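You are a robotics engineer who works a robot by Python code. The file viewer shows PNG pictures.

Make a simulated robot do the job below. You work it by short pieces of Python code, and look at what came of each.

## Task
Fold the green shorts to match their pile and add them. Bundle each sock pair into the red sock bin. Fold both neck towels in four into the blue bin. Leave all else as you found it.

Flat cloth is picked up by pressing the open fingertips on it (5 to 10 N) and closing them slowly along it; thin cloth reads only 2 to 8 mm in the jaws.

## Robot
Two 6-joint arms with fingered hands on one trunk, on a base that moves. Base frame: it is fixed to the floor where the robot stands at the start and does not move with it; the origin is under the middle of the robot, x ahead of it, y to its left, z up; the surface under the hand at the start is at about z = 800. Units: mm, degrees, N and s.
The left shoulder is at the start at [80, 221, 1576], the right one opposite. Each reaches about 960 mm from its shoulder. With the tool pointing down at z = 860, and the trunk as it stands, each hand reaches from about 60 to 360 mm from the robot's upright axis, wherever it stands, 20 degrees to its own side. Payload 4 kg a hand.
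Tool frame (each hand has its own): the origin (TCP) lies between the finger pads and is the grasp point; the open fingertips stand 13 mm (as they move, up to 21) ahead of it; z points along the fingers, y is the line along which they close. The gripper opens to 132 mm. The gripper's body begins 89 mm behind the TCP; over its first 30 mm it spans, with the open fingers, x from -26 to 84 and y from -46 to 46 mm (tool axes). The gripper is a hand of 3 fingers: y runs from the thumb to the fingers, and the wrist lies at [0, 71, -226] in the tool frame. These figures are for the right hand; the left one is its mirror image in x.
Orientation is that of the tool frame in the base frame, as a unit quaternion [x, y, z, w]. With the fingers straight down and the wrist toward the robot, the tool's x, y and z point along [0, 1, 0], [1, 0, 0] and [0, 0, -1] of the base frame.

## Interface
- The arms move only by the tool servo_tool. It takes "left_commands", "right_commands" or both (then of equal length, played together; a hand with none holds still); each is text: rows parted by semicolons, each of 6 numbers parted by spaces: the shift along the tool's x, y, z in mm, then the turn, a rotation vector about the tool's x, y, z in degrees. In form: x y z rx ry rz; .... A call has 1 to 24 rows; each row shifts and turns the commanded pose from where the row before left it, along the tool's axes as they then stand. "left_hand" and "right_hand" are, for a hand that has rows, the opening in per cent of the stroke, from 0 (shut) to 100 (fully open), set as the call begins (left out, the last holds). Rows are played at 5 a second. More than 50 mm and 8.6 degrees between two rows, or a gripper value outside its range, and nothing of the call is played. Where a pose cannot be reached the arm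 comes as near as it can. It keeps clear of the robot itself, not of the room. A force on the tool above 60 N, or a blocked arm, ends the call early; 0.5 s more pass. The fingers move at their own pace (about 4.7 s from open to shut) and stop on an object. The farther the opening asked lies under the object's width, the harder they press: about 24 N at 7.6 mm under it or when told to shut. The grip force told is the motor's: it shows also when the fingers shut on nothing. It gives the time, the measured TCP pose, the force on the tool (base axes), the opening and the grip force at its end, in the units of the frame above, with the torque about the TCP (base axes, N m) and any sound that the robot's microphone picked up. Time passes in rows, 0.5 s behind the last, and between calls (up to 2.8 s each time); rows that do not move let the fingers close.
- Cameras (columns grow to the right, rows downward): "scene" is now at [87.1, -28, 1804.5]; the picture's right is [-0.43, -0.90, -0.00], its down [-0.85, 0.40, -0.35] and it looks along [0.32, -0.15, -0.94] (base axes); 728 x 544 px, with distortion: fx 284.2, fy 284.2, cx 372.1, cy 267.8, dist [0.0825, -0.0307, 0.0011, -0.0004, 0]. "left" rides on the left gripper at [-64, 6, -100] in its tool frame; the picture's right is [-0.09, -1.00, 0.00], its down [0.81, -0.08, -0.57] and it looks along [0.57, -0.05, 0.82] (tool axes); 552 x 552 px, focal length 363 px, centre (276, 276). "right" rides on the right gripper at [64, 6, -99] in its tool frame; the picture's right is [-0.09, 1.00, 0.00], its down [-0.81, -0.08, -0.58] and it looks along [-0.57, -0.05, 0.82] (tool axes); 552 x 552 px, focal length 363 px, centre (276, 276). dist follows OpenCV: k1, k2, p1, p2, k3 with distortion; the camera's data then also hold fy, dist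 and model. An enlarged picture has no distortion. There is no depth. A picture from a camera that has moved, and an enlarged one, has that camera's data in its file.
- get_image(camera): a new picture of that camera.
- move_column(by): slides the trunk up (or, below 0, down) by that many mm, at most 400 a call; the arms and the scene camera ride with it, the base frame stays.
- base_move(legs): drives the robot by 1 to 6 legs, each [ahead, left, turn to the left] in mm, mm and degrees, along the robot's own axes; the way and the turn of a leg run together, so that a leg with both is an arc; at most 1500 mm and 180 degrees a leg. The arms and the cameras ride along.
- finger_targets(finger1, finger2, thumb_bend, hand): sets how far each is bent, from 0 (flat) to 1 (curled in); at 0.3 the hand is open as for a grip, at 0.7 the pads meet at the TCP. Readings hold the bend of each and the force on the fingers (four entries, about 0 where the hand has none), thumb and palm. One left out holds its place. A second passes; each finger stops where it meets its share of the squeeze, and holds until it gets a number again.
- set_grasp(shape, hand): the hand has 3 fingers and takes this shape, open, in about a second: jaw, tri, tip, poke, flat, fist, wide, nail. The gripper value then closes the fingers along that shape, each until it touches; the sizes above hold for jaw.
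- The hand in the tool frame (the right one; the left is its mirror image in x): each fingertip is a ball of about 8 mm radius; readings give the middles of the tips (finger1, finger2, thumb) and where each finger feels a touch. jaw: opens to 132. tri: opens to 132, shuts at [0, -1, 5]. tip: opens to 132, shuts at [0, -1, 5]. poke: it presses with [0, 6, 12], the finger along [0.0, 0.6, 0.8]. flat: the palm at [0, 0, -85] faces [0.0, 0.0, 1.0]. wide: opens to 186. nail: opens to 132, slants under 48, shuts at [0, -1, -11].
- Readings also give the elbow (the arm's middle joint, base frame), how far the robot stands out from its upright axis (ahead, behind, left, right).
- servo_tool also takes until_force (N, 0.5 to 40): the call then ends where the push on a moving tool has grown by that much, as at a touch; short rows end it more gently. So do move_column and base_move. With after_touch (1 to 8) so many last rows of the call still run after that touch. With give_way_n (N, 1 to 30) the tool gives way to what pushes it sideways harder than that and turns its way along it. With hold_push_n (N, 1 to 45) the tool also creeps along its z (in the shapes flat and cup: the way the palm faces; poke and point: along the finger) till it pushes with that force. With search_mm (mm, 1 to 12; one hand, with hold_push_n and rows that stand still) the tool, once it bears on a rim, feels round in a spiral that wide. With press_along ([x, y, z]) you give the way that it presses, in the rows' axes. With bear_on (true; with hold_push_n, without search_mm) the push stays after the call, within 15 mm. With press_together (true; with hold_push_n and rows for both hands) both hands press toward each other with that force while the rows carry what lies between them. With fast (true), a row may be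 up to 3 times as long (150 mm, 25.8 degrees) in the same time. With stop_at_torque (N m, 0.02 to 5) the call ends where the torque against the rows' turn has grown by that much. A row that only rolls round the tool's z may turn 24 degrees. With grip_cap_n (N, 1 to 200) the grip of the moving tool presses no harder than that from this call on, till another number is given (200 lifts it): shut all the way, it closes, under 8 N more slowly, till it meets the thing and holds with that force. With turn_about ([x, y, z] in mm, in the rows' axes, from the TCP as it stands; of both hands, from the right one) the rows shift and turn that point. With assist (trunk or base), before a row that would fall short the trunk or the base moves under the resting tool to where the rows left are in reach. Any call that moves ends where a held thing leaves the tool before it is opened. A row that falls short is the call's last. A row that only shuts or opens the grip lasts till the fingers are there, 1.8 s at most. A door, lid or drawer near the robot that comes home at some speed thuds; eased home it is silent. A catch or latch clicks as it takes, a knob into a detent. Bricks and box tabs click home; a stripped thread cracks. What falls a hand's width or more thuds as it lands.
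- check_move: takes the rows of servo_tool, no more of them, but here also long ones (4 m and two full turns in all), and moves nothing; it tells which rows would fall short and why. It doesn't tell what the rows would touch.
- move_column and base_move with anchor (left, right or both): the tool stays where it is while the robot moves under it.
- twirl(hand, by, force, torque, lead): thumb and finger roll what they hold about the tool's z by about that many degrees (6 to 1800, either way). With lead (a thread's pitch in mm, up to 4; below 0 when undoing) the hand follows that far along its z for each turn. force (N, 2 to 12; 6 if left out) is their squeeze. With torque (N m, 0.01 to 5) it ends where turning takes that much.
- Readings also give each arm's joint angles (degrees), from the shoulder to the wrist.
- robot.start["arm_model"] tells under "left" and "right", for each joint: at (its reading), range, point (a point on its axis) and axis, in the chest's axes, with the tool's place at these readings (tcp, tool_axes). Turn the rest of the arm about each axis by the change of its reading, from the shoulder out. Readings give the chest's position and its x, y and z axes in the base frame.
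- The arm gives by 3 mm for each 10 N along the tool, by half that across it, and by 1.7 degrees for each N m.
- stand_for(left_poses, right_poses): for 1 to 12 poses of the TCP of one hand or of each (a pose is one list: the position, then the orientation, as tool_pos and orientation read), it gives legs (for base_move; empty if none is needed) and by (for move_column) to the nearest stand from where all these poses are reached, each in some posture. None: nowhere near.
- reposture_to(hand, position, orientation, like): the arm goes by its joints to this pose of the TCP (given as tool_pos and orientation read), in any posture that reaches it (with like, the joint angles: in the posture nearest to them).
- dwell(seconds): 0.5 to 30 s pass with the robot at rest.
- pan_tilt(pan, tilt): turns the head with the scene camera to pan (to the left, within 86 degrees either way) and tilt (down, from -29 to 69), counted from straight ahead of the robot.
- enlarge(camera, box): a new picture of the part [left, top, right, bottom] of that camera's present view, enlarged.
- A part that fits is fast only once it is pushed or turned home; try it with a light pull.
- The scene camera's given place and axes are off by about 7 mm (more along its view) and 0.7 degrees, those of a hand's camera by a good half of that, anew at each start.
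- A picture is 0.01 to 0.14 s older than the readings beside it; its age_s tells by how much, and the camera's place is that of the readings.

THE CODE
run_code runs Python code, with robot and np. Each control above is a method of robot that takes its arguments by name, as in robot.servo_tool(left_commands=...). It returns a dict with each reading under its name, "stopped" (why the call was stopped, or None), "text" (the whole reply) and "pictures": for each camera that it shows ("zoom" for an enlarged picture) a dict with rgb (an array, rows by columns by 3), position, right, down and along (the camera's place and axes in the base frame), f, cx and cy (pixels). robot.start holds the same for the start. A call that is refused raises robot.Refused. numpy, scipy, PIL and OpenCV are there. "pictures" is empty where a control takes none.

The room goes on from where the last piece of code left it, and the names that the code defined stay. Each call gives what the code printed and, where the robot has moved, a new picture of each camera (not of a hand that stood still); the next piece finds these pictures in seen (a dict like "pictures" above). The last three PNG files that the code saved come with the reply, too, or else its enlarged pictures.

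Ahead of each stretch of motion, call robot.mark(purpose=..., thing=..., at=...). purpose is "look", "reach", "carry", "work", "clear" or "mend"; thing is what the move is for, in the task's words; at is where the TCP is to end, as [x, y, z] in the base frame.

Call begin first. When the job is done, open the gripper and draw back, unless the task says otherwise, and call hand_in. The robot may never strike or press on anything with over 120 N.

Request:
begin()

```text
The code runs in /workdir/runs/start0.
t: 0.0
left_tool_pos: [482.5, -90.6, 949.3]
left_orientation: [0.708, 0.706, 0.0, -0.001]
left_wrist_force: [0.0, 0.0, 0.0]
left_ft_torque: [0.0, 0.0, 0.0]
left_width: 131.9
left_grip_force: 0.0
left_shape: jaw
left_bend: [0.3, 0.3, 0.3]
left_finger forces: [0.0, 0.0, 0.1, 0.1, 0.1, 0.1]
left_fingertips: [[-11.5, 73.9, 4.8], [12.3, 74.0, 4.7], [0.2, -74.3, 4.1]]
left_joint angles: [-33.4, 33.0, 0.0, 45.6, 22.3, -112.0, 35.4]
left_elbow: [277.0, 91.0, 1282.0]
right_tool_pos: [406.5, -572.3, 961.3]
right_orientation: [0.707, 0.707, 0.0, -0.001]
right_wrist_force: [0.0, 0.0, 0.0]
right_ft_torque: [0.0, 0.0, 0.0]
right_width: 131.9
right_grip_force: 0.0
right_shape: jaw
right_bend: [0.3, 0.3, 0.3]
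right_finger forces: [0.0, 0.1, 0.0, 0.0, 0.0, 0.0]
right_fingertips: [[12.4, 73.3, 4.5], [-12.2, 74.2, 5.0], [0.1, -75.2, 4.1]]
right_joint angles: [41.6, 24.2, 0.0, 62.1, -28.1, -115.4, -47.1]
right_elbow: [221.0, -346.0, 1249.0]
trunk travel left (down, up): [-828.0, 12.0]
robot x, y, heading: [5.9, 3.2, -0.0]
stands out: [620.0, 290.0, 320.0, 630.0]
chest position: [4.1, -2.7, 1575.6]
chest axes: [[1.0, 0.0, -0.0026], [0.0, 1.0, 0.0017], [0.0026, -0.0017, 1.0]]
head pan, tilt: [-25.4, 69.3]
at 0 s; pictures: scene, right, left
```

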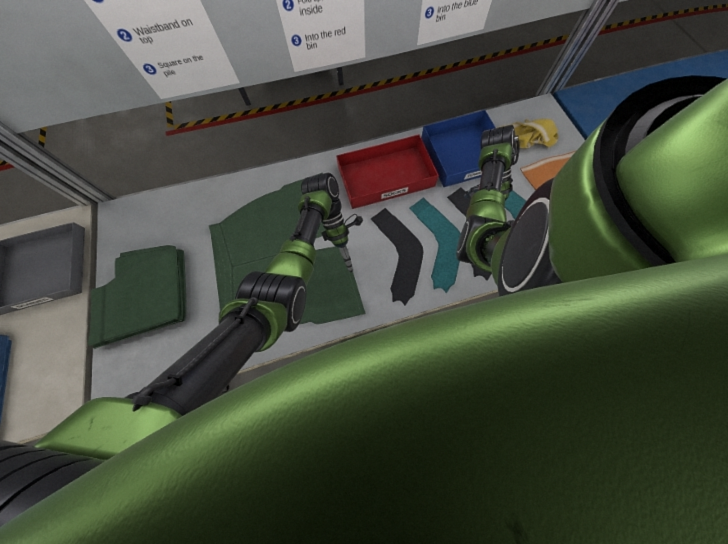

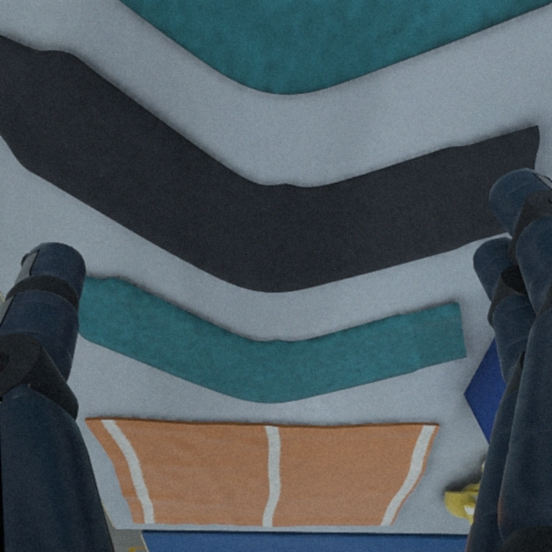

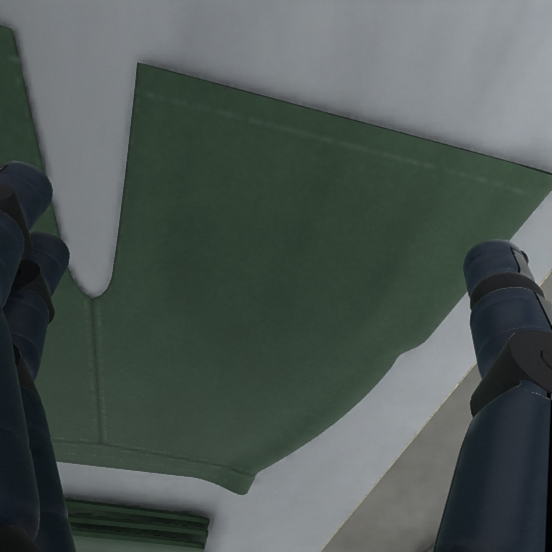

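```python
import os
from PIL import Image
print(robot.start.keys())
print(robot.start["arm_model"])
p=robot.start['pictures']
for k in p: print(k,{a:b for a,b in p[k].items() if a!='rgb'})
r=robot.enlarge(camera="scene", box=[60,0,520,130])
r=robot.enlarge(camera="scene", box=[60,150,380,390])
r=robot.enlarge(camera="scene", box=[320,80,620,320])
```

```text
dict_keys(['stopped', 'text', 't', 'left_tool_pos', 'left_orientation', 'left_wrist_force', 'left_ft_torque', 'left_width', 'left_grip_force', 'left_shape', 'left_bend', 'left_finger forces', 'left_fingertips', 'left_joint angles', 'left_elbow', 'right_tool_pos', 'right_orientation', 'right_wrist_force', 'right_ft_torque', 'right_width', 'right_grip_force', 'right_shape', 'right_bend', 'right_finger forces', 'right_fingertips', 'right_joint angles', 'right_elbow', 'trunk travel left (down, up)', 'robot x, y, heading', 'stands out', 'chest position', 'chest axes', 'head pan, tilt', 'pictures', 'arm_model'])
{'left': {'at': [-33.35, 32.96, 0.0, 45.56, 22.35, -111.95, 35.43], 'range': [[-107.0, 107.0], [-66.0, 124.0], [0.0, 0.0], [2.0, 147.0], [-164.0, 164.0], [-115.0, 115.0], [-172.0, 172.0]], 'point': [[75.6, 223.8, 103.6], [75.9, 223.6, -0.1], [127.3, 189.8, -94.3], [273.7, 93.4, -293.3], [357.1, 38.5, -352.0], [547.6, -86.9, -397.5], [502.8, -86.9, -451.3]], 'axis': [[-0.0026, 0.0017, 1.0], [-0.5498, -0.8353, 0.0], [0.0, 0.0, 0.0], [-0.5498, -0.8353, 0.0], [-0.8191, 0.5391, 0.1959], [-0.4463, -0.8135, 0.3729], [0.6405, 0.0006, 0.768]], 'slides': [False, False, False, False, False, False, False], 'tcp': [477.6, -87.2, -623.4], 'tool_axes': [[0.0013, 1.0, -0.0019], [1.0, -0.0013, 0.003], [0.003, -0.0019, -1.0]]}, 'right': {'at': [41.56, 24.16, 0.0, 62.14, -28.15, -115.41, -47.13], 'range': [[-107.0, 107.0], [-66.0, 124.0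], [0.0, 0.0], [2.0, 147.0], [-164.0, 164.0], [-115.0, 115.0], [-172.0, 172.0]], 'point': [[75.6, -217.9, 104.3], [75.9, -218.1, 0.7], [110.6, -248.8, -101.8], [217.5, -343.4, -325.3], [297.5, -414.3, -369.9], [471.2, -568.3, -384.2], [426.4, -568.5, -438.0]], 'axis': [[0.0026, -0.0017, -1.0], [-0.6634, -0.7483, -0.0004], [0.0, 0.0, 0.0], [-0.6634, -0.7483, -0.0004], [0.7469, -0.6621, -0.0614], [-0.5634, -0.6791, 0.4705], [-0.6395, -0.0021, -0.7688]], 'slides': [False, False, False, False, False, False, False], 'tcp': [401.5, -568.9, -610.1], 'tool_axes': [[-0.0001, 1.0, -0.0026], [1.0, 0.0001, 0.0043], [0.0043, -0.0026, -1.0]]}}
scene {'position': array([  87.1,  -28. , 1804.5]), 'right': array([-4.283e-01, -9.037e-01, -5.000e-04]), 'down': array([-0.8463,  0.4013, -0.3503]), 'along': array([ 0.3168, -0.1496, -0.9366]), 'f': 284.2, 'cx': 372.1, 'cy': 267.8, 'fy': 284.2, 'dist': array([ 0.0825, -0.0307,  0.0011, -0.0004,  0.    ]), 'model': 'radial', 'age_s': 0.028}
right {'position': array([ 412.1, -507.9, 1060.7]), 'right': array([ 9.957e-01, -9.300e-02, -6.000e-04]), 'down': array([-0.0758, -0.8157,  0.5736]), 'along': array([-0.0538, -0.571 , -0.8192]), 'f': 362.6, 'cx': 276.0, 'cy': 276.0, 'age_s': 0.049}
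left {'position': array([ 489.1, -154.8, 1048.7]), 'right': array([-0.9959, -0.0907,  0.0014]), 'down': array([-0.0733,  0.8131,  0.5775]), 'along': array([-0.0535,  0.5751, -0.8164]), 'f': 362.6, 'cx': 276.0, 'cy': 276.0, 'age_s': 0.035}
at 0 s; pictures: 002_zoom.png, 003_zoom.png, 004_zoom.png
```

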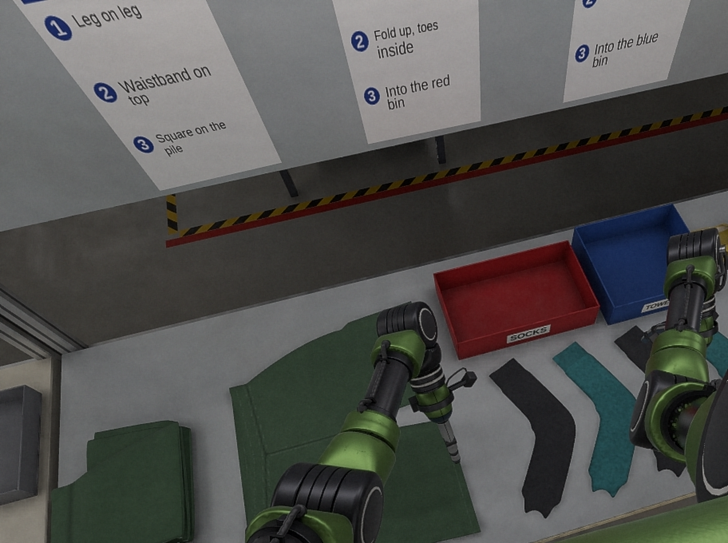

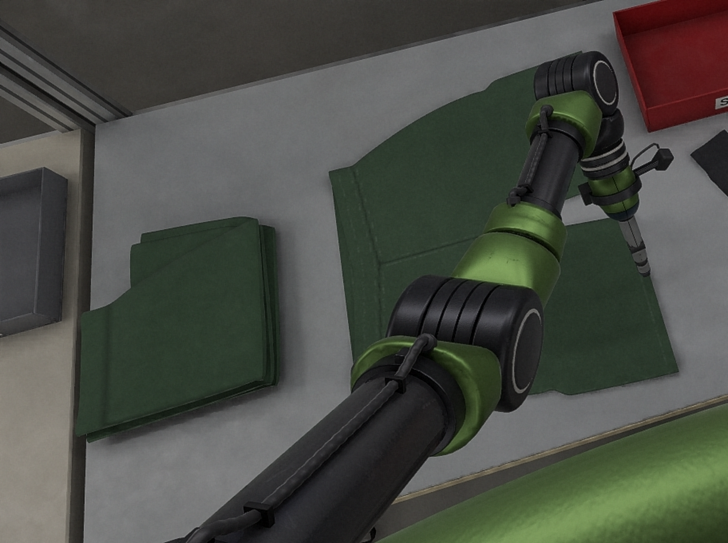

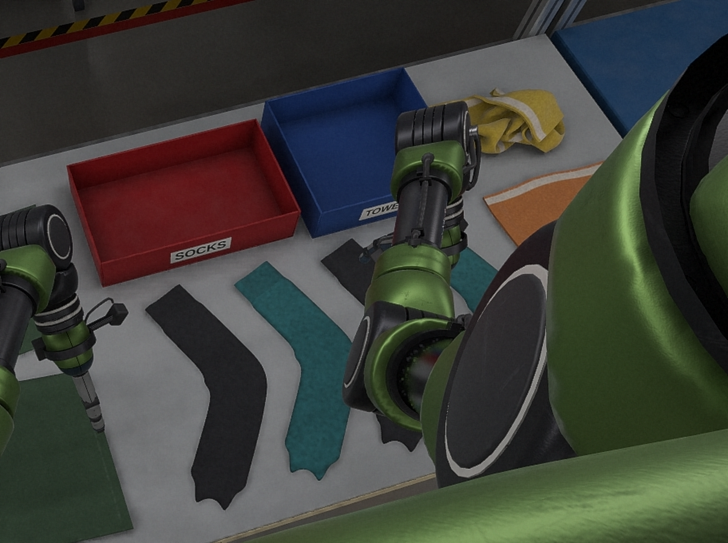

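```python
S0=robot.start['pictures']
robot.mark(purpose="look", thing="instruction sheets", at=[482.5,-90.6,949.3])
r=robot.pan_tilt(pan=-15, tilt=30)
print(r['text'])
print(r['pictures'].keys())
```

```text
t: 1.5
left_tool_pos: [482.4, -90.6, 949.4]
left_orientation: [0.708, 0.706, -0.001, -0.002]
left_wrist_force: [0.1, 0.3, 0.1]
left_ft_torque: [-0.06, 0.01, 0.01]
left_width: 131.9
left_grip_force: 0.0
left_shape: jaw
left_bend: [0.3, 0.3, 0.3]
left_finger forces: [0.0, 0.1, 0.0, 0.0, 0.0, 0.0]
left_fingertips: [[-11.5, 73.9, 4.8], [12.3, 74.0, 4.7], [0.2, -74.3, 4.1]]
left_joint angles: [-33.4, 33.0, 0.0, 45.4, 22.3, -112.0, 35.5]
left_elbow: [277.0, 91.0, 1282.0]
right_tool_pos: [406.3, -572.5, 960.8]
right_orientation: [0.707, 0.707, 0.0, -0.001]
right_wrist_force: [-0.3, -0.2, 0.0]
right_ft_torque: [0.03, -0.06, -0.01]
right_width: 131.9
right_grip_force: 0.1
right_shape: jaw
right_bend: [0.3, 0.3, 0.3]
right_finger forces: [0.1, 0.0, 0.0, 0.0, 0.1, 0.0]
right_fingertips: [[12.4, 73.3, 4.5], [-12.2, 74.2, 5.0], [0.1, -75.2, 4.1]]
right_joint angles: [41.6, 24.2, 0.0, 61.9, -28.1, -115.3, -47.1]
right_elbow: [221.0, -346.0, 1249.0]
trunk travel left (down, up): [-828.0, 12.0]
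robot x, y, heading: [5.9, 3.2, -0.0]
stands out: [620.0, 290.0, 320.0, 630.0]
chest position: [4.1, -2.7, 1575.6]
chest axes: [[1.0, 0.0, -0.0026], [0.0, 1.0, 0.0017], [0.0026, -0.0017, 1.0]]
head pan, tilt: [-14.9, 30.0]
dict_keys([])
at 1 s; pictures: scene
```

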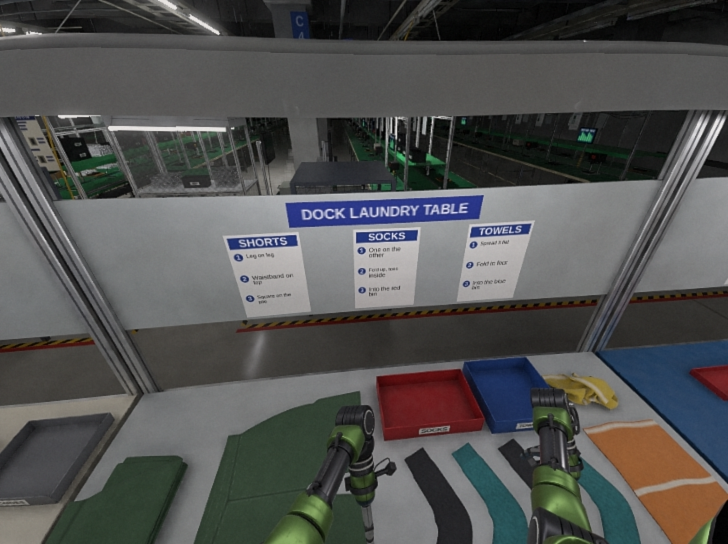

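```python
S1=seen['scene']
print({a:b for a,b in S1.items() if a!='rgb'})
r=robot.enlarge(camera="scene", box=[215,190,545,330]); 
r=robot.enlarge(camera="scene", box=[500,340,728,544]); Z_tow=r['pictures']['zoom']
r=robot.enlarge(camera="scene", box=[30,420,230,544]); Z_pile1=r['pictures']['zoom']
print({a:b for a,b in Z_pile1.items() if a!='rgb'})
```

```text
{'position': array([ 129. ,  -28.4, 1859.9]), 'right': array([-0.2576, -0.9663, -0.001 ]), 'down': array([-0.4857,  0.1304, -0.8644]), 'along': array([ 0.8353, -0.2222, -0.5029]), 'f': 284.2, 'cx': 372.1, 'cy': 267.8, 'fy': 284.2, 'dist': array([ 0.0825, -0.0307,  0.0011, -0.0004,  0.    ]), 'model': 'radial', 'age_s': 0.025}
{'position': array([ 129. ,  -28.4, 1859.9]), 'right': array([-0.2576, -0.9663, -0.001 ]), 'down': array([-0.4857,  0.1304, -0.8644]), 'along': array([ 0.8353, -0.2222, -0.5029]), 'f': 1055.3, 'cx': 1227.3, 'cy': -487.0, 'age_s': 0.025}
at 1 s; pictures: 007_zoom.png, 008_zoom.png, 009_zoom.png
```

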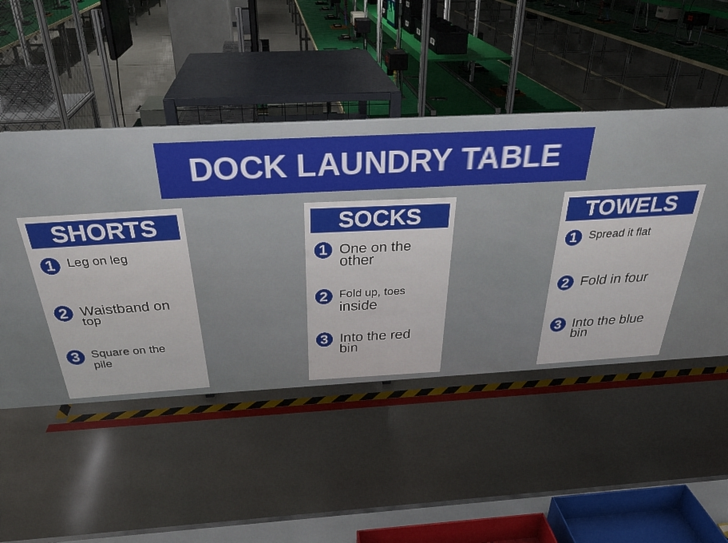

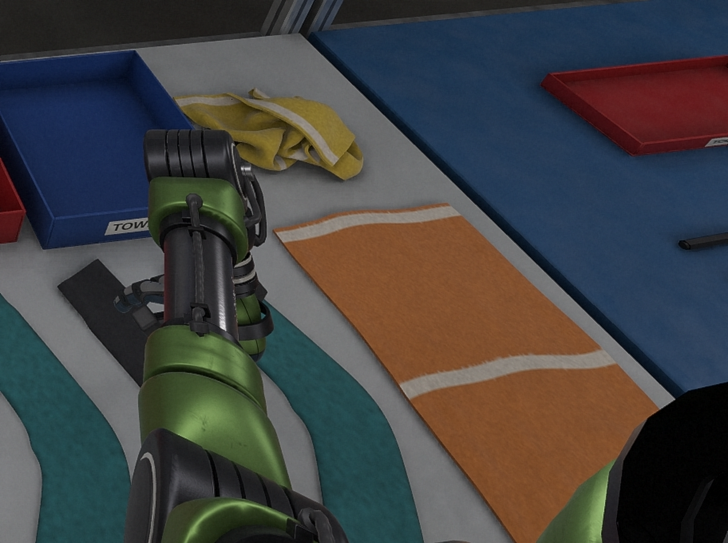

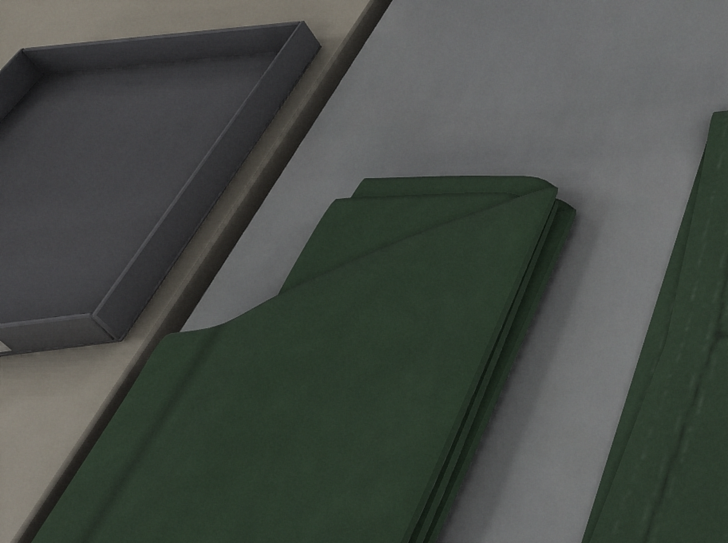

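```python
import cv2
from scipy.spatial.transform import Rotation as R
def proj(c,P):
    P=np.asarray(P,float); d=P-c['position']
    x=d@c['right']; y=d@c['down']; z=d@c['along']
    x=x/z; y=y/z
    if 'dist' in c and c['dist'] is not None:
        k1,k2,p1,p2,k3=c['dist']; r2=x*x+y*y
        rad=1+k1*r2+k2*r2**2+k3*r2**3
        xd=x*rad+2*p1*x*y+p2*(r2+2*x*x); yd=y*rad+p1*(r2+2*y*y)+2*p2*x*y
        bad=r2>3.2
        x,y=np.where(bad,1e3,xd),np.where(bad,1e3,yd)
    u=c['f']*x+c['cx']; v=c.get('fy',c['f'])*y+c['cy']
    u=np.where(z>0,u,-1e4); 
    return np.stack([u,v],-1)
def ray(c,uv):
    uv=np.asarray(uv,float)
    x=(uv[...,0]-c['cx'])/c['f']; y=(uv[...,1]-c['cy'])/c.get('fy',c['f'])
    if 'dist' in c and c['dist'] is not None:
        K=np.array([[c['f'],0,c['cx']],[0,c.get('fy',c['f']),c['cy']],[0,0,1]])
        q=cv2.undistortPointsIter(uv.reshape(-1,1,2),K,np.array(c['dist']),None,None,(3,50,1e-9)).reshape(uv.shape)
        x,y=q[...,0],q[...,1]
    d=x[...,None]*c['right']+y[...,None]*c['down']+c['along']
    return d/np.linalg.norm(d,axis=-1,keepdims=True)
def unp(c,uv,z=800):
    d=ray(c,uv); t=(z-c['position'][2])/d[...,2]
    return c['position']+t[...,None]*d
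def tri(obs):
    A=np.zeros((3,3)); b=np.zeros(3)
    for c,uv in obs:
        d=ray(c,np.array(uv,float)); M=np.eye(3)-np.outer(d,d); A+=M; b+=M@c['position']
    P=np.linalg.solve(A,b)
    return P,[float(np.linalg.norm(np.cross(P-c['position'],ray(c,np.array(uv,float))))) for c,uv in obs]
def ortho(c,x0,x1,y0,y1,z=800,s=1.0,name=None,grid=50,gain=1.0,pts=None):
    # picture up = +x, left = +y
    H=int((x1-x0)*s); W=int((y1-y0)*s)
    X,Y=np.meshgrid(x1-np.arange(H)/s,y1-np.arange(W)/s,indexing='ij')
    uv=proj(c,np.stack([X,Y,np.full_like(X,z)],-1)).astype(np.float32)
    im=cv2.remap(c['rgb'],uv[...,0],uv[...,1],cv2.INTER_CUBIC)
    im=np.clip(im.astype(float)*gain,0,255).astype(np.uint8)
    if grid:
        ov=im.copy()
        for x in range(int(np.ceil(x0/grid))*grid,int(x1)+1,grid):
            cv2.line(ov,(0,int((x1-x)*s)),(W,int((x1-x)*s)),(255,255,255),1)
        for y in range(int(np.ceil(y0/grid))*grid,int(y1)+1,grid):
            cv2.line(ov,(int((y1-y)*s),0),(int((y1-y)*s),H),(255,255,255),1)
        im=cv2.addWeighted(im,0.8,ov,0.2,0)
        st=grid if grid*s>=45 else 2*grid
        for x in range(int(np.ceil(x0/st))*st,int(x1)+1,st):
            cv2.putText(im,str(x),(2,int((x1-x)*s)-2),cv2.FONT_HERSHEY_SIMPLEX,0.4,(255,255,0),1)
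        for y in range(int(np.ceil(y0/st))*st,int(y1)+1,st):
            cv2.putText(im,str(y),(int((y1-y)*s)+2,H-4),cv2.FONT_HERSHEY_SIMPLEX,0.4,(255,255,0),1)
    if pts is not None:
        for p in pts: cv2.circle(im,(int((y1-p[1])*s),int((x1-p[0])*s)),3,(255,0,255),-1)
    if name: Image.fromarray(im).save(name)
    return im
ortho(S0['scene'],100,950,-1200,800,s=0.7,name='o0.png',gain=1.5);
ortho(S1,100,950,-1200,800,s=0.7,name='o1.png',gain=1.5);
a=ortho(S0['left'],100,950,-400,800,s=0.7,gain=1.2);b=ortho(S0['right'],100,950,-1200,-400,s=0.7,gain=1.2)
Image.fromarray(np.hstack([a,b])).save('o2.png')
```

```text
at 1 s; pictures: o0.png, o1.png, o2.png
```

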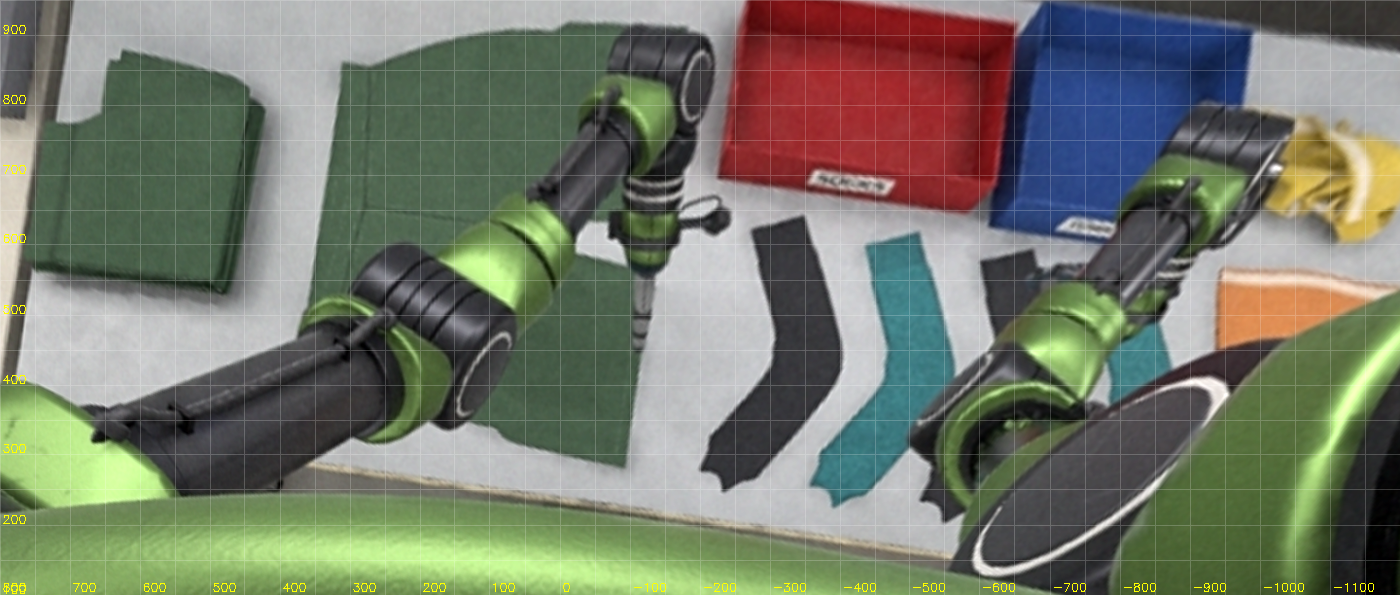

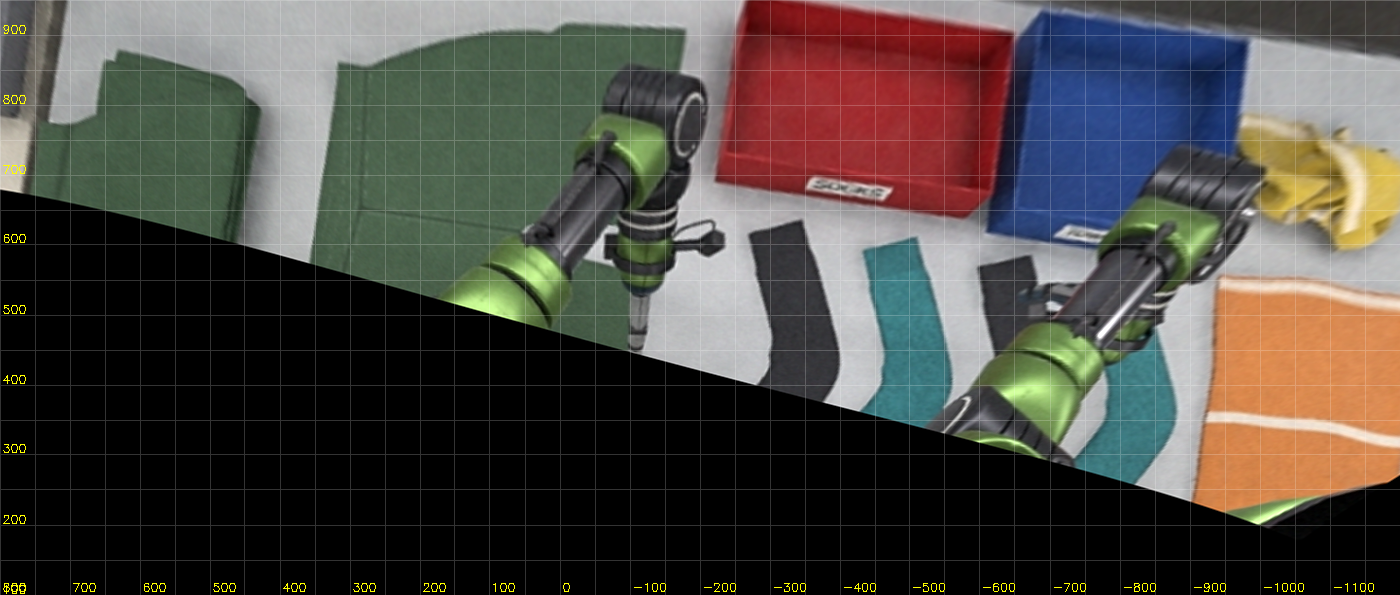

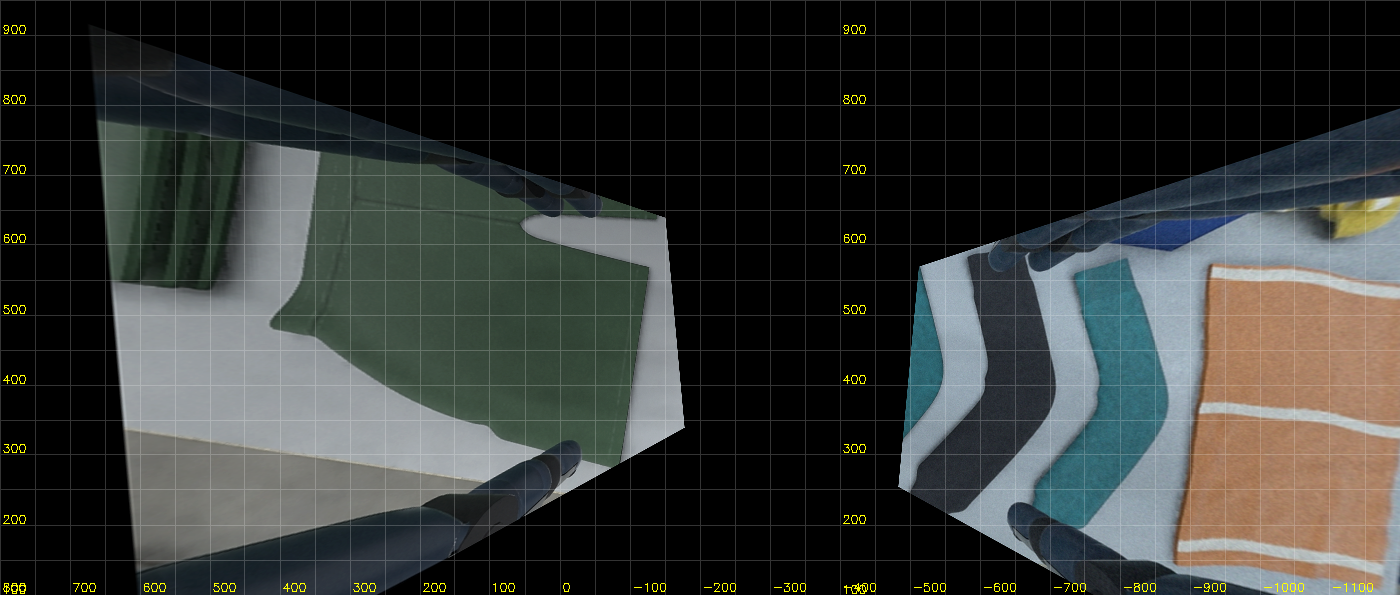

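```python
r=robot.enlarge(camera="left", box=[50,390,290,552]); ZL1=r['pictures']['zoom']
r=robot.enlarge(camera="left", box=[0,20,300,320]); ZL2=r['pictures']['zoom']
r=robot.enlarge(camera="right", box=[60,260,500,552]); ZR1=r['pictures']['zoom']
```

```text
at 1 s; pictures: 010_zoom.png, 011_zoom.png, 012_zoom.png
```

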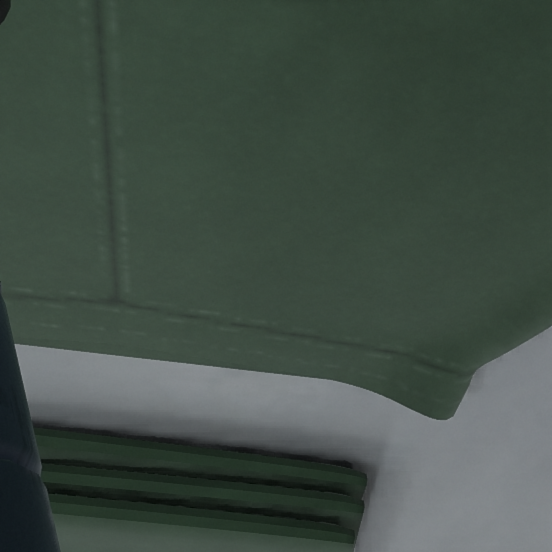

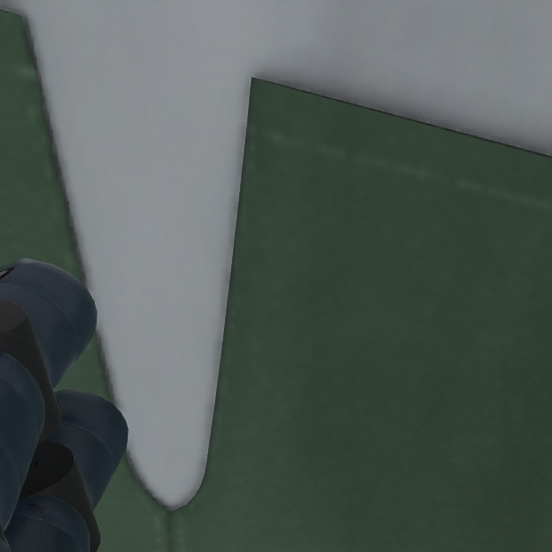

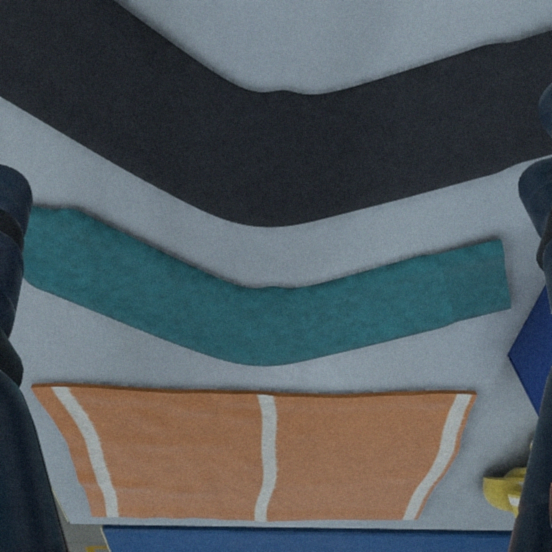

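```python
robot.mark(purpose="look", thing="pile of green shorts", at=[482.5,-90.6,949.3])
r=robot.pan_tilt(pan=25, tilt=52)
S2=robot.get_image(camera="scene")['pictures']['scene']
print({a:b for a,b in S2.items() if a!='rgb'})
uv=proj(S2,np.array([[900,800,850],[520,430,800],[520,800,850],[900,430,850]])); print(uv)
l,t=uv.min(0); rr,b=uv.max(0)
Z_pile2=robot.enlarge(camera="scene", box=[int(l),int(t),int(rr),int(b)])['pictures']['zoom']
Image.fromarray(np.clip(Z_pile2['rgb']*1.8,0,255).astype(np.uint8)).save('a.png')
ortho(Z_pile2,480,900,400,820,z=860,s=2,name='b.png',gain=2);
ortho(S2,200,1000,-300,850,z=805,s=1,name='c.png',gain=1.8);
```

```text
{'position': array([ 107.5,   30.4, 1825.5]), 'right': array([ 0.4203, -0.9074, -0.0027]), 'down': array([-0.7169, -0.3303, -0.614 ]), 'along': array([ 0.5562,  0.26  , -0.7893]), 'f': 284.2, 'cx': 372.1, 'cy': 267.8, 'fy': 284.2, 'dist': array([ 0.0825, -0.0307,  0.0011, -0.0004,  0.    ]), 'model': 'radial', 'age_s': 0.032}
[[298.52492595 222.50953025]
 [325.4821141  318.30256127]
 [246.45285263 279.65370037]
 [366.28720962 245.92211408]]
at 3 s; pictures: scene, a.png, b.png, c.png
```

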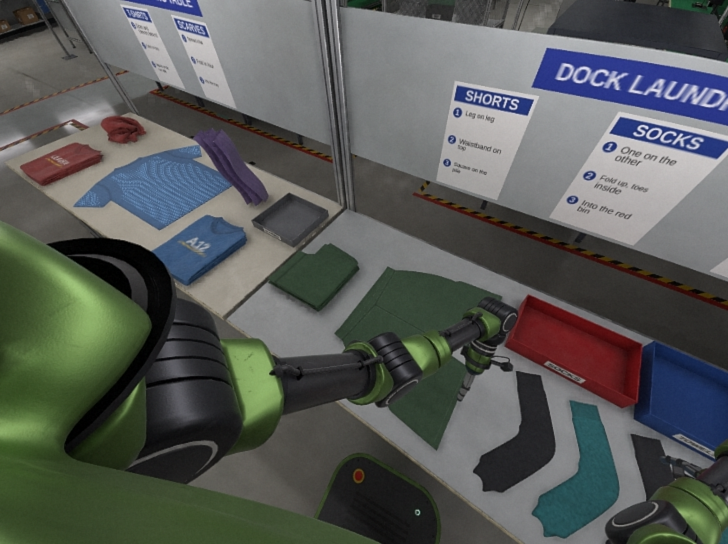

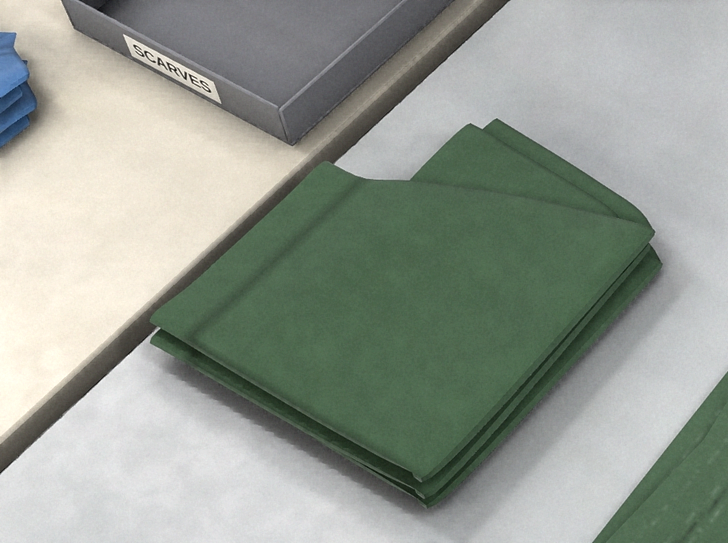

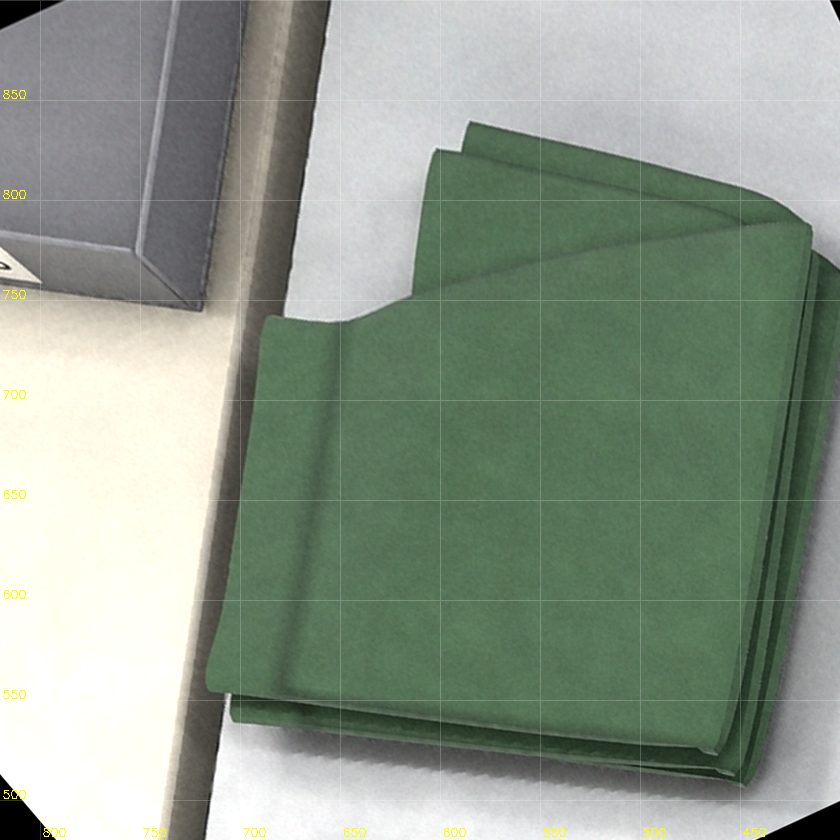

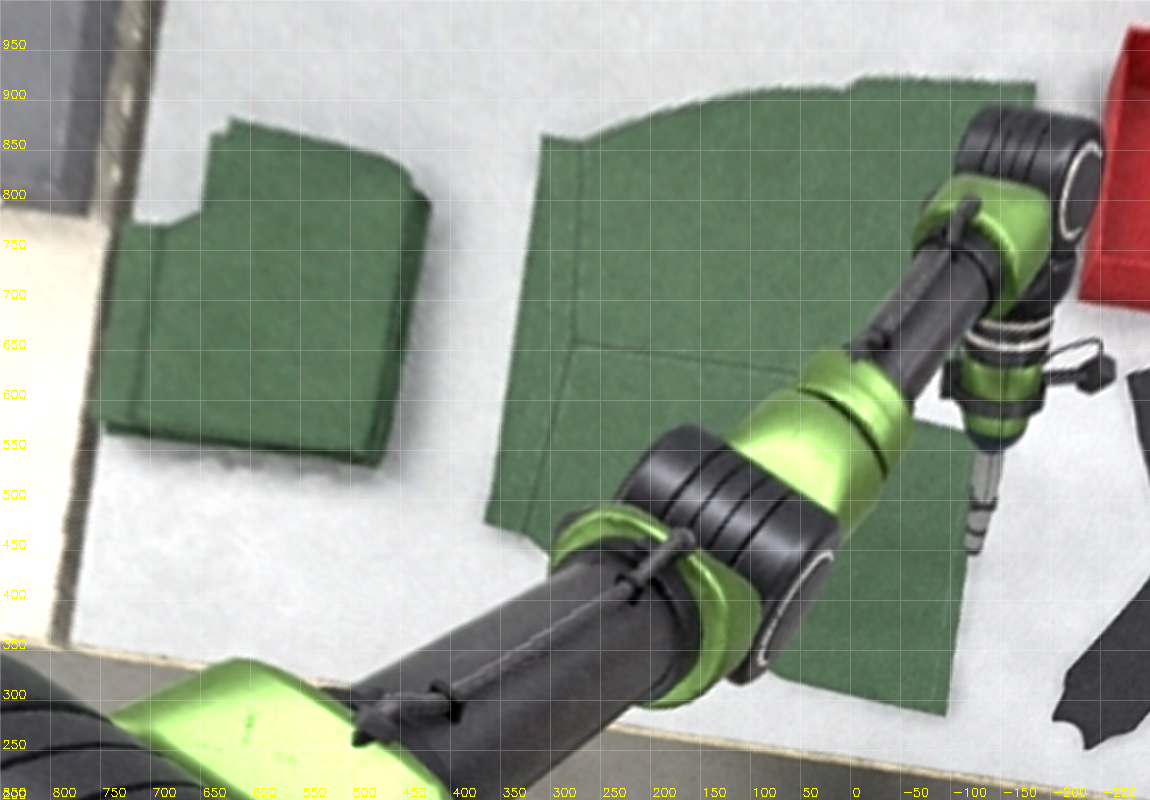

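```python
from scipy.optimize import least_squares
AM=robot.start['arm_model']
IDX=[0,1,3,4,5,6]
def fk(h,q,full=False):
    m=AM[h]; Rm=np.eye(3); t=np.zeros(3); pts=[]
    for i in range(7):
        p=np.array(m['point'][i]); pts.append(Rm@p+t)
        if i==2: continue
        a=np.array(m['axis'][i]); a=a/np.linalg.norm(a)
        Ri=R.from_rotvec(a*np.radians(q[i]-m['at'][i])).as_matrix()
        t=Rm@(p-Ri@p)+t; Rm=Rm@Ri
    P=Rm@np.array(m['tcp'])+t; A=Rm@np.array(m['tool_axes']).T
    return (P,A,pts) if full else (P,A)
def ik(h,P,A,q0=None):
    # P,A in chest frame
    m=AM[h]; q0=np.array(m['at'] if q0 is None else q0,float)
    lo=np.array(m['range'])[IDX,0]; hi=np.array(m['range'])[IDX,1]
    def f(x):
        q=np.zeros(7); q[IDX]=x; p,a=fk(h,q)
        return np.r_[p-P,200*R.from_matrix(A.T@a).as_rotvec()]
    s=least_squares(f,np.clip(q0[IDX],lo+.01,hi-.01),bounds=(lo,hi),max_nfev=60)
    q=np.zeros(7); q[IDX]=s.x
    return q,np.linalg.norm(s.fun)
for h in ['left','right']:
    P,A,pts=fk(h,np.zeros(7),True); print(h,P.round(),A.round(2)); print(np.round(pts))
def ori(yaw=0,pitch=0,roll=0):
    # yaw: direction of tool y (thumb->fingers) from +x; pitch>0: fingers point toward +tool y direction (forward)
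    A0=np.array([[0,1,0],[1,0,0],[0,0,-1]],float).T
    return R.from_euler('z',yaw,degrees=True).as_matrix()@R.from_euler('y',-pitch,degrees=True).as_matrix()@R.from_euler('x',roll,degrees=True).as_matrix()@A0
for cz in [1576,1400,1300,1200,1100]:
  for yaw,pitch in [(0,0),(0,20),(90,0),(-90,0),(180,0)]:
    s=''
    for x in range(200,951,50):
        q,e=ik('right',np.array([x,-220,810-cz]),ori(yaw,pitch),[0,30,0,60,0,-100,0 if abs(yaw)<1 else yaw*0.9])
        s+=' %4s'%(x if e<2 else '.')
    print(cz,yaw,pitch,s)
```

```text
left [ 169.  222. -935.] [[-0.    0.76  0.64]
 [ 1.    0.   -0.  ]
 [-0.    0.64 -0.76]]
[[  76.  224.  104.]
 [  76.  224.   -0.]
 [  76.  223. -113.]
 [ 115.  223. -375.]
 [  77.  223. -484.]
 [  78.  222. -717.]
 [  78.  222. -787.]]
right [ 169. -220. -934.] [[-0.    0.76  0.64]
 [ 1.    0.   -0.  ]
 [-0.    0.64 -0.76]]
[[  76. -218.  104.]
 [  76. -218.    1.]
 [  76. -218. -112.]
 [ 115. -219. -374.]
 [  77. -219. -484.]
 [  78. -219. -716.]
 [  78. -219. -786.]]
1576 0 0   200  250  300  350  400  450    .    .    .    .    .    .    .    .    .    .
1576 0 20   200  250  300  350  400  450  500  550    .    .    .    .    .    .    .    .
1576 90 0   200  250  300  350  400  450  500  550    .    .    .    .    .    .    .    .
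1576 -90 0   200  250  300  350  400  450  500  550    .    .    .    .    .    .    .    .
1576 180 0   200    .    .    .    .    .    .    .    .    .    .    .    .    .    .    .
1400 0 0     .    .    .    .    .    .    .    .    .    .    .    .    .    .    .    .
1400 0 20   200  250    .    .    .    .    .    .  600  650  700    .    .    .    .    .
1400 90 0   200  250  300  350  400  450  500  550  600  650    .    .    .    .    .    .
1400 -90 0   200  250  300  350  400  450  500  550  600  650    .    .    .    .    .    .
1400 180 0     .    .    .    .    .    .    .    .    .    .    .    .    .    .    .    .
1300 0 0     .    .    .    .    .    .    .    .    .    .    .    .    .    .    .    .
1300 0 20     .    .    .    .    .    .    .    .    .    .    .  750    .    .    .    .
1300 90 0     .    .    .    .    .  450  500  550  600  650  700    .    .    .    .    .
1300 -90 0     .    .    .    .    .  450  500  550  600  650  700    .    .    .    .    .
1300 180 0     .    .    .    .    .    .    .    .    .    .    .    .    .    .    .    .
1200 0 0     .    .    .    .    .    .    .    .    .    .    .    .    .    .    .    .
1200 0 20     .    .    .    .    .    .    .    .    .    .    .    .    .    .    .    .
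1200 90 0     .    .    .    .    .    .    .    .    .  650  700  750    .    .    .    .
1200 -90 0     .    .    .    .    .    .    .    .    .  650  700  750    .    .    .    .
1200 180 0     .    .    .    .    .    .    .    .    .    .    .    .    .    .    .    .
1100 0 0     .    .    .    .    .    .    .    .    .    .    .    .    .    .    .    .
1100 0 20     .    .    .    .    .    .    .    .    .    .    .    .    .    .    .    .
1100 90 0     .    .    .    .    .    .    .    .    .    .    .  750    .    .    .    .
1100 -90 0     .    .    .    .    .    .    .    .    .    .    .  750    .    .    .    .
1100 180 0     .    .    .    .    .    .    .    .    .    .    .    .    .    .    .    .
at 3 s; pictures: none, as the robot has not moved
```

```python
def rot(a,deg): return R.from_rotvec(np.array(a,float)*np.radians(deg)).as_matrix()
def wrap(a): return (a+180)%360-180
Z0={}
for h in ['left','right']:
    P,A,pts=fk(h,np.zeros(7),True)
    # axes at zero
    m=AM[h]; Rm=np.eye(3); ax=[]
    for i in range(7):
        a=np.array(m['axis'][i]); ax.append(Rm@a)
        if i==2: continue
        Rm=Rm@rot(a/np.linalg.norm(a),-m['at'][i])
    Z0[h]=dict(P=P,A=A,pts=np.array(pts),ax=np.array(ax),w=A.T@(pts[5]-P))
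    print(h,np.round(ax,2).tolist(),Z0[h]['w'])
def ika(h,P,A):
    z=Z0[h]; W=P+A@z['w']; S=z['pts'][1]; E=z['pts'][3]; W0=z['pts'][5]
    d=W-S; out=[]
    u=(E-S)[[0,2]]; f=(W0-E)[[0,2]]; a=np.linalg.norm(u); b=np.linalg.norm(f)
    au=np.degrees(np.arctan2(u[0],-u[1])); af=np.degrees(np.arctan2(f[0],-f[1]))
    D=np.linalg.norm(d)
    if D>a+b: return []
    for sg in (1,-1):
        az=np.degrees(np.arctan2(sg*d[1],sg*d[0])); rr=sg*np.hypot(d[0],d[1])
        el=np.degrees(np.arccos(np.clip((D*D-a*a-b*b)/(2*a*b),-1,1)))
        th=np.degrees(np.arctan2(rr,-d[2]))-np.degrees(np.arctan2(b*np.sin(np.radians(el)),a+b*np.cos(np.radians(el))))
        q=np.zeros(7); q[0]=az*np.sign(z['ax'][0][2]); q[1]=th-au; q[3]=el+au-af
        R3=rot([0,0,1],az)@rot([0,-1,0],q[1]+q[3])
        Rw=R3.T@A@z['A'].T
        e=R.from_matrix(Rw).as_euler('ZYZ',degrees=True)
        for (p1,p2,p3) in [(e[0],e[1],e[2]),(e[0]+180,-e[1],e[2]+180)]:
            qq=q.copy(); qq[4]=wrap(p1*np.sign(z['ax'][4][2])); qq[5]=p2*np.sign(z['ax'][5][1]); qq[6]=wrap(p3*np.sign(z['ax'][6][2]))
            rg=np.array(AM[h]['range']); mg=np.minimum(qq-rg[:,0],rg[:,1]-qq); mg[3]=min(qq[3]-18,mg[3])
            out.append((qq,float(mg[IDX].min())))
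    return out
for h in ['left','right']:
    P,A=fk(h,AM[h]['at']); print([(q.round(1),round(m)) for q,m in ika(h,P,A)])
for cz in [1500,1400,1300,1200]:
  for yaw,pitch in [(0,0),(0,30),(-45,0),(-90,0),(-120,0),(-150,0),(180,0),(180,-25)]:
    s=''
    for x in range(250,951,50):
        o=[(q,m) for q,m in ika('right',np.array([x,-220,810-cz]),ori(yaw,pitch)) if m>0]
        s+=' %5s'%((str(x)+''.join('+' if q[5]>0 else '-' for q,m in o)) if o else '.')
    print(cz,'%4d %3d'%(yaw,pitch),s)
```

```text
left [[-0.0, 0.0, 1.0], [-0.0, -1.0, 0.0], [0.0, 0.0, 0.0], [-0.0, -1.0, 0.0], [-0.0, 0.0, 1.0], [-0.0, -1.0, 0.0], [-0.0, 0.0, 1.0]] [-6.07899148e-02  7.07034492e+01 -2.25668636e+02]
right [[0.0, -0.0, -1.0], [0.0, -1.0, 0.0], [0.0, 0.0, 0.0], [0.0, -1.0, 0.0], [0.0, -0.0, -1.0], [-0.0, -1.0, 0.0], [0.0, -0.0, -1.0]] [ 1.58939893e-02  7.06325785e+01 -2.25634450e+02]
[(array([ -33.4,   33. ,    0. ,   45.5,   22.3, -112. ,   35.4]), 3), (array([ -33.4,   33. ,    0. ,   45.5, -157.7,  112. , -144.6]), 3), (array([ 146.6,  -76.7,    0. ,   45.5, -157.6,  -67.8,   17.8]), -40), (array([ 146.6,  -76.7,    0. ,   45.5,   22.4,   67.8, -162.2]), -40)]
[(array([  41.5,   24.2,    0. ,   62.2,  -28.1, -115.5,  -47.1]), 0), (array([ 41.5,  24.2,   0. ,  62.2, 151.9, 115.5, 132.9]), 0), (array([-138.5,  -83.7,    0. ,   62.2,  149.7,  -57.5,  -16.6]), -31), (array([-138.5,  -83.7,    0. ,   62.2,  -30.3,   57.5,  163.4]), -31)]
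1500    0   0      .     .     .     .     .  500-  550-     .     .     .     .     .     .     .     .
1500    0  30   250-  300-  350-  400-  450-  500-  550-  600-  650-     .     .     .     .     .     .
1500  -45   0  250-+ 300-+ 350-+ 400-+ 450-+ 500-+ 550-+     .     .     .     .     .     .     .     .
1500  -90   0  250-+ 300-+ 350-+ 400-+ 450-+ 500-+ 550-+ 600-+     .     .     .     .     .     .     .
1500 -120   0  250-+ 300-+ 350-+ 400-+ 450-+ 500-+ 550-+ 600-+ 650-+     .     .     .     .     .     .
1500 -150   0  250-+ 300-+ 350-+ 400-+ 450-+ 500-+ 550-+ 600-+ 650-+     .     .     .     .     .     .
1500  180   0      .     .     .     .     .     .     .     .     .     .     .     .     .     .     .
1500  180 -25  250-+  300+ 350-+  400-     .     .     .     .     .  700+     .     .     .     .     .
1400    0   0      .     .     .     .     .     .     .     .     .     .     .     .     .     .     .
1400    0  30   250-  300-  350-  400-  450-  500-  550-  600-  650-  700-  750-     .     .     .     .
1400  -45   0      .     .     .     .     .     .     . 600-+     .     .     .     .     .     .     .
1400  -90   0  250-+ 300-+ 350-+ 400-+ 450-+ 500-+ 550-+ 600-+ 650-+     .     .     .     .     .     .
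1400 -120   0  250-+ 300-+ 350-+ 400-+ 450-+ 500-+ 550-+ 600-+ 650-+ 700-+     .     .     .     .     .
1400 -150   0  250-+ 300-+ 350-+ 400-+ 450-+ 500-+ 550-+ 600-+ 650-+ 700-+ 750-+     .     .     .     .
1400  180   0      .     .     .     .     .     .     .     .     .     .     .     .     .     .     .
1400  180 -25  250-+  300-     .     .     .     .     .     .     .     .     .     .     .     .     .
1300    0   0      .     .     .     .     .     .     .     .     .     .     .     .     .     .     .
1300    0  30   250-     .     .     .     .     .     .     .     .  700-  750-     .     .     .     .
1300  -45   0      .     .     .     .     .     .     .     .     .     .     .     .     .     .     .
1300  -90   0      .     .     .     .     . 500-+ 550-+ 600-+ 650-+ 700-+     .     .     .     .     .
1300 -120   0  250-+ 300-+ 350-+ 400-+ 450-+ 500-+ 550-+ 600-+ 650-+ 700-+ 750-+     .     .     .     .
1300 -150   0  250-+ 300-+ 350-+ 400-+ 450-+ 500-+ 550-+ 600-+ 650-+ 700-+ 750-+ 800-+     .     .     .
1300  180   0      .     .     .     .     .     .     .     .     .     .     .     .     .     .     .
1300  180 -25  250-+     .     .     .     .     .     .     .     .     .     .     .     .     .     .
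1200    0   0      .     .     .     .     .     .     .     .     .     .     .     .     .     .     .
1200    0  30      .     .     .     .     .     .     .     .     .     .     .  800-     .     .     .
1200  -45   0      .     .     .     .     .     .     .     .     .     .     .     .     .     .     .
1200  -90   0      .     .     .     .     .     .     .     . 650-+ 700-+ 750-+     .     .     .     .
1200 -120   0      .     . 350-+ 400-+ 450-+ 500-+ 550-+ 600-+ 650-+ 700-+ 750-+ 800-+     .     .     .
1200 -150   0      .     .     . 400-+ 450-+ 500-+ 550-+ 600-+ 650-+ 700-+ 750-+ 800-+     .     .     .
1200  180   0      .     .     .     .     .     .     .     .     .     .     .     .     .     .     .
1200  180 -25      .     .     .     .     .     .     .     .     .     .     .     .     .     .     .
at 3 s; pictures: none, as the robot has not moved
```

```python
Zb=robot.enlarge(camera="scene", box=[250,380,480,544])['pictures']['zoom']
Image.fromarray(np.clip(Zb['rgb']*2.2,0,255).astype(np.uint8)).save('a.png')
for z in [150,250,350]: print(z,unp(S2,np.array([[360,454],[335,472],[317,512],[400,472],[436,505],[440,540]],float),z).round().tolist())
ZR=robot.enlarge(camera="left", box=[20,470,240,552])['pictures']['zoom']
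Image.fromarray(np.clip(ZR['rgb']*2.2,0,255).astype(np.uint8)).save('b.png')
print({a:b for a,b in ZR.items() if a!='rgb'})
print('edge',unp(S2,np.array([[226,318],[345,409],[545,543]],float),800).round())
print('edge L',unp(S0['left'],np.array([[321,551],[470,372]],float),800).round())
```

```text
150 [[226.0, 155.0, 150.0], [116.0, 231.0, 150.0], [-36.0, 234.0, 150.0], [243.0, -46.0, 150.0], [204.0, -231.0, 150.0], [106.0, -277.0, 150.0]]
250 [[219.0, 147.0, 250.0], [115.0, 219.0, 250.0], [-27.0, 221.0, 250.0], [235.0, -42.0, 250.0], [199.0, -215.0, 250.0], [106.0, -259.0, 250.0]]
350 [[211.0, 140.0, 350.0], [115.0, 207.0, 350.0], [-19.0, 209.0, 350.0], [227.0, -37.0, 350.0], [193.0, -200.0, 350.0], [106.0, -240.0, 350.0]]
{'position': array([ 489.1, -154.9, 1048.6]), 'right': array([-0.9959, -0.0906,  0.0025]), 'down': array([-0.0725,  0.8124,  0.5786]), 'along': array([-0.0544,  0.576 , -0.8156]), 'f': 909.8, 'cx': 642.3, 'cy': -140.5, 'age_s': 0.039}
edge [[ 361.  787.  800.]
 [ 266.  204.  800.]
 [ 215. -398.  800.]]
edge L [[336. 621. 800.]
 [262. 124. 800.]]
at 3 s; pictures: a.png, b.png
```

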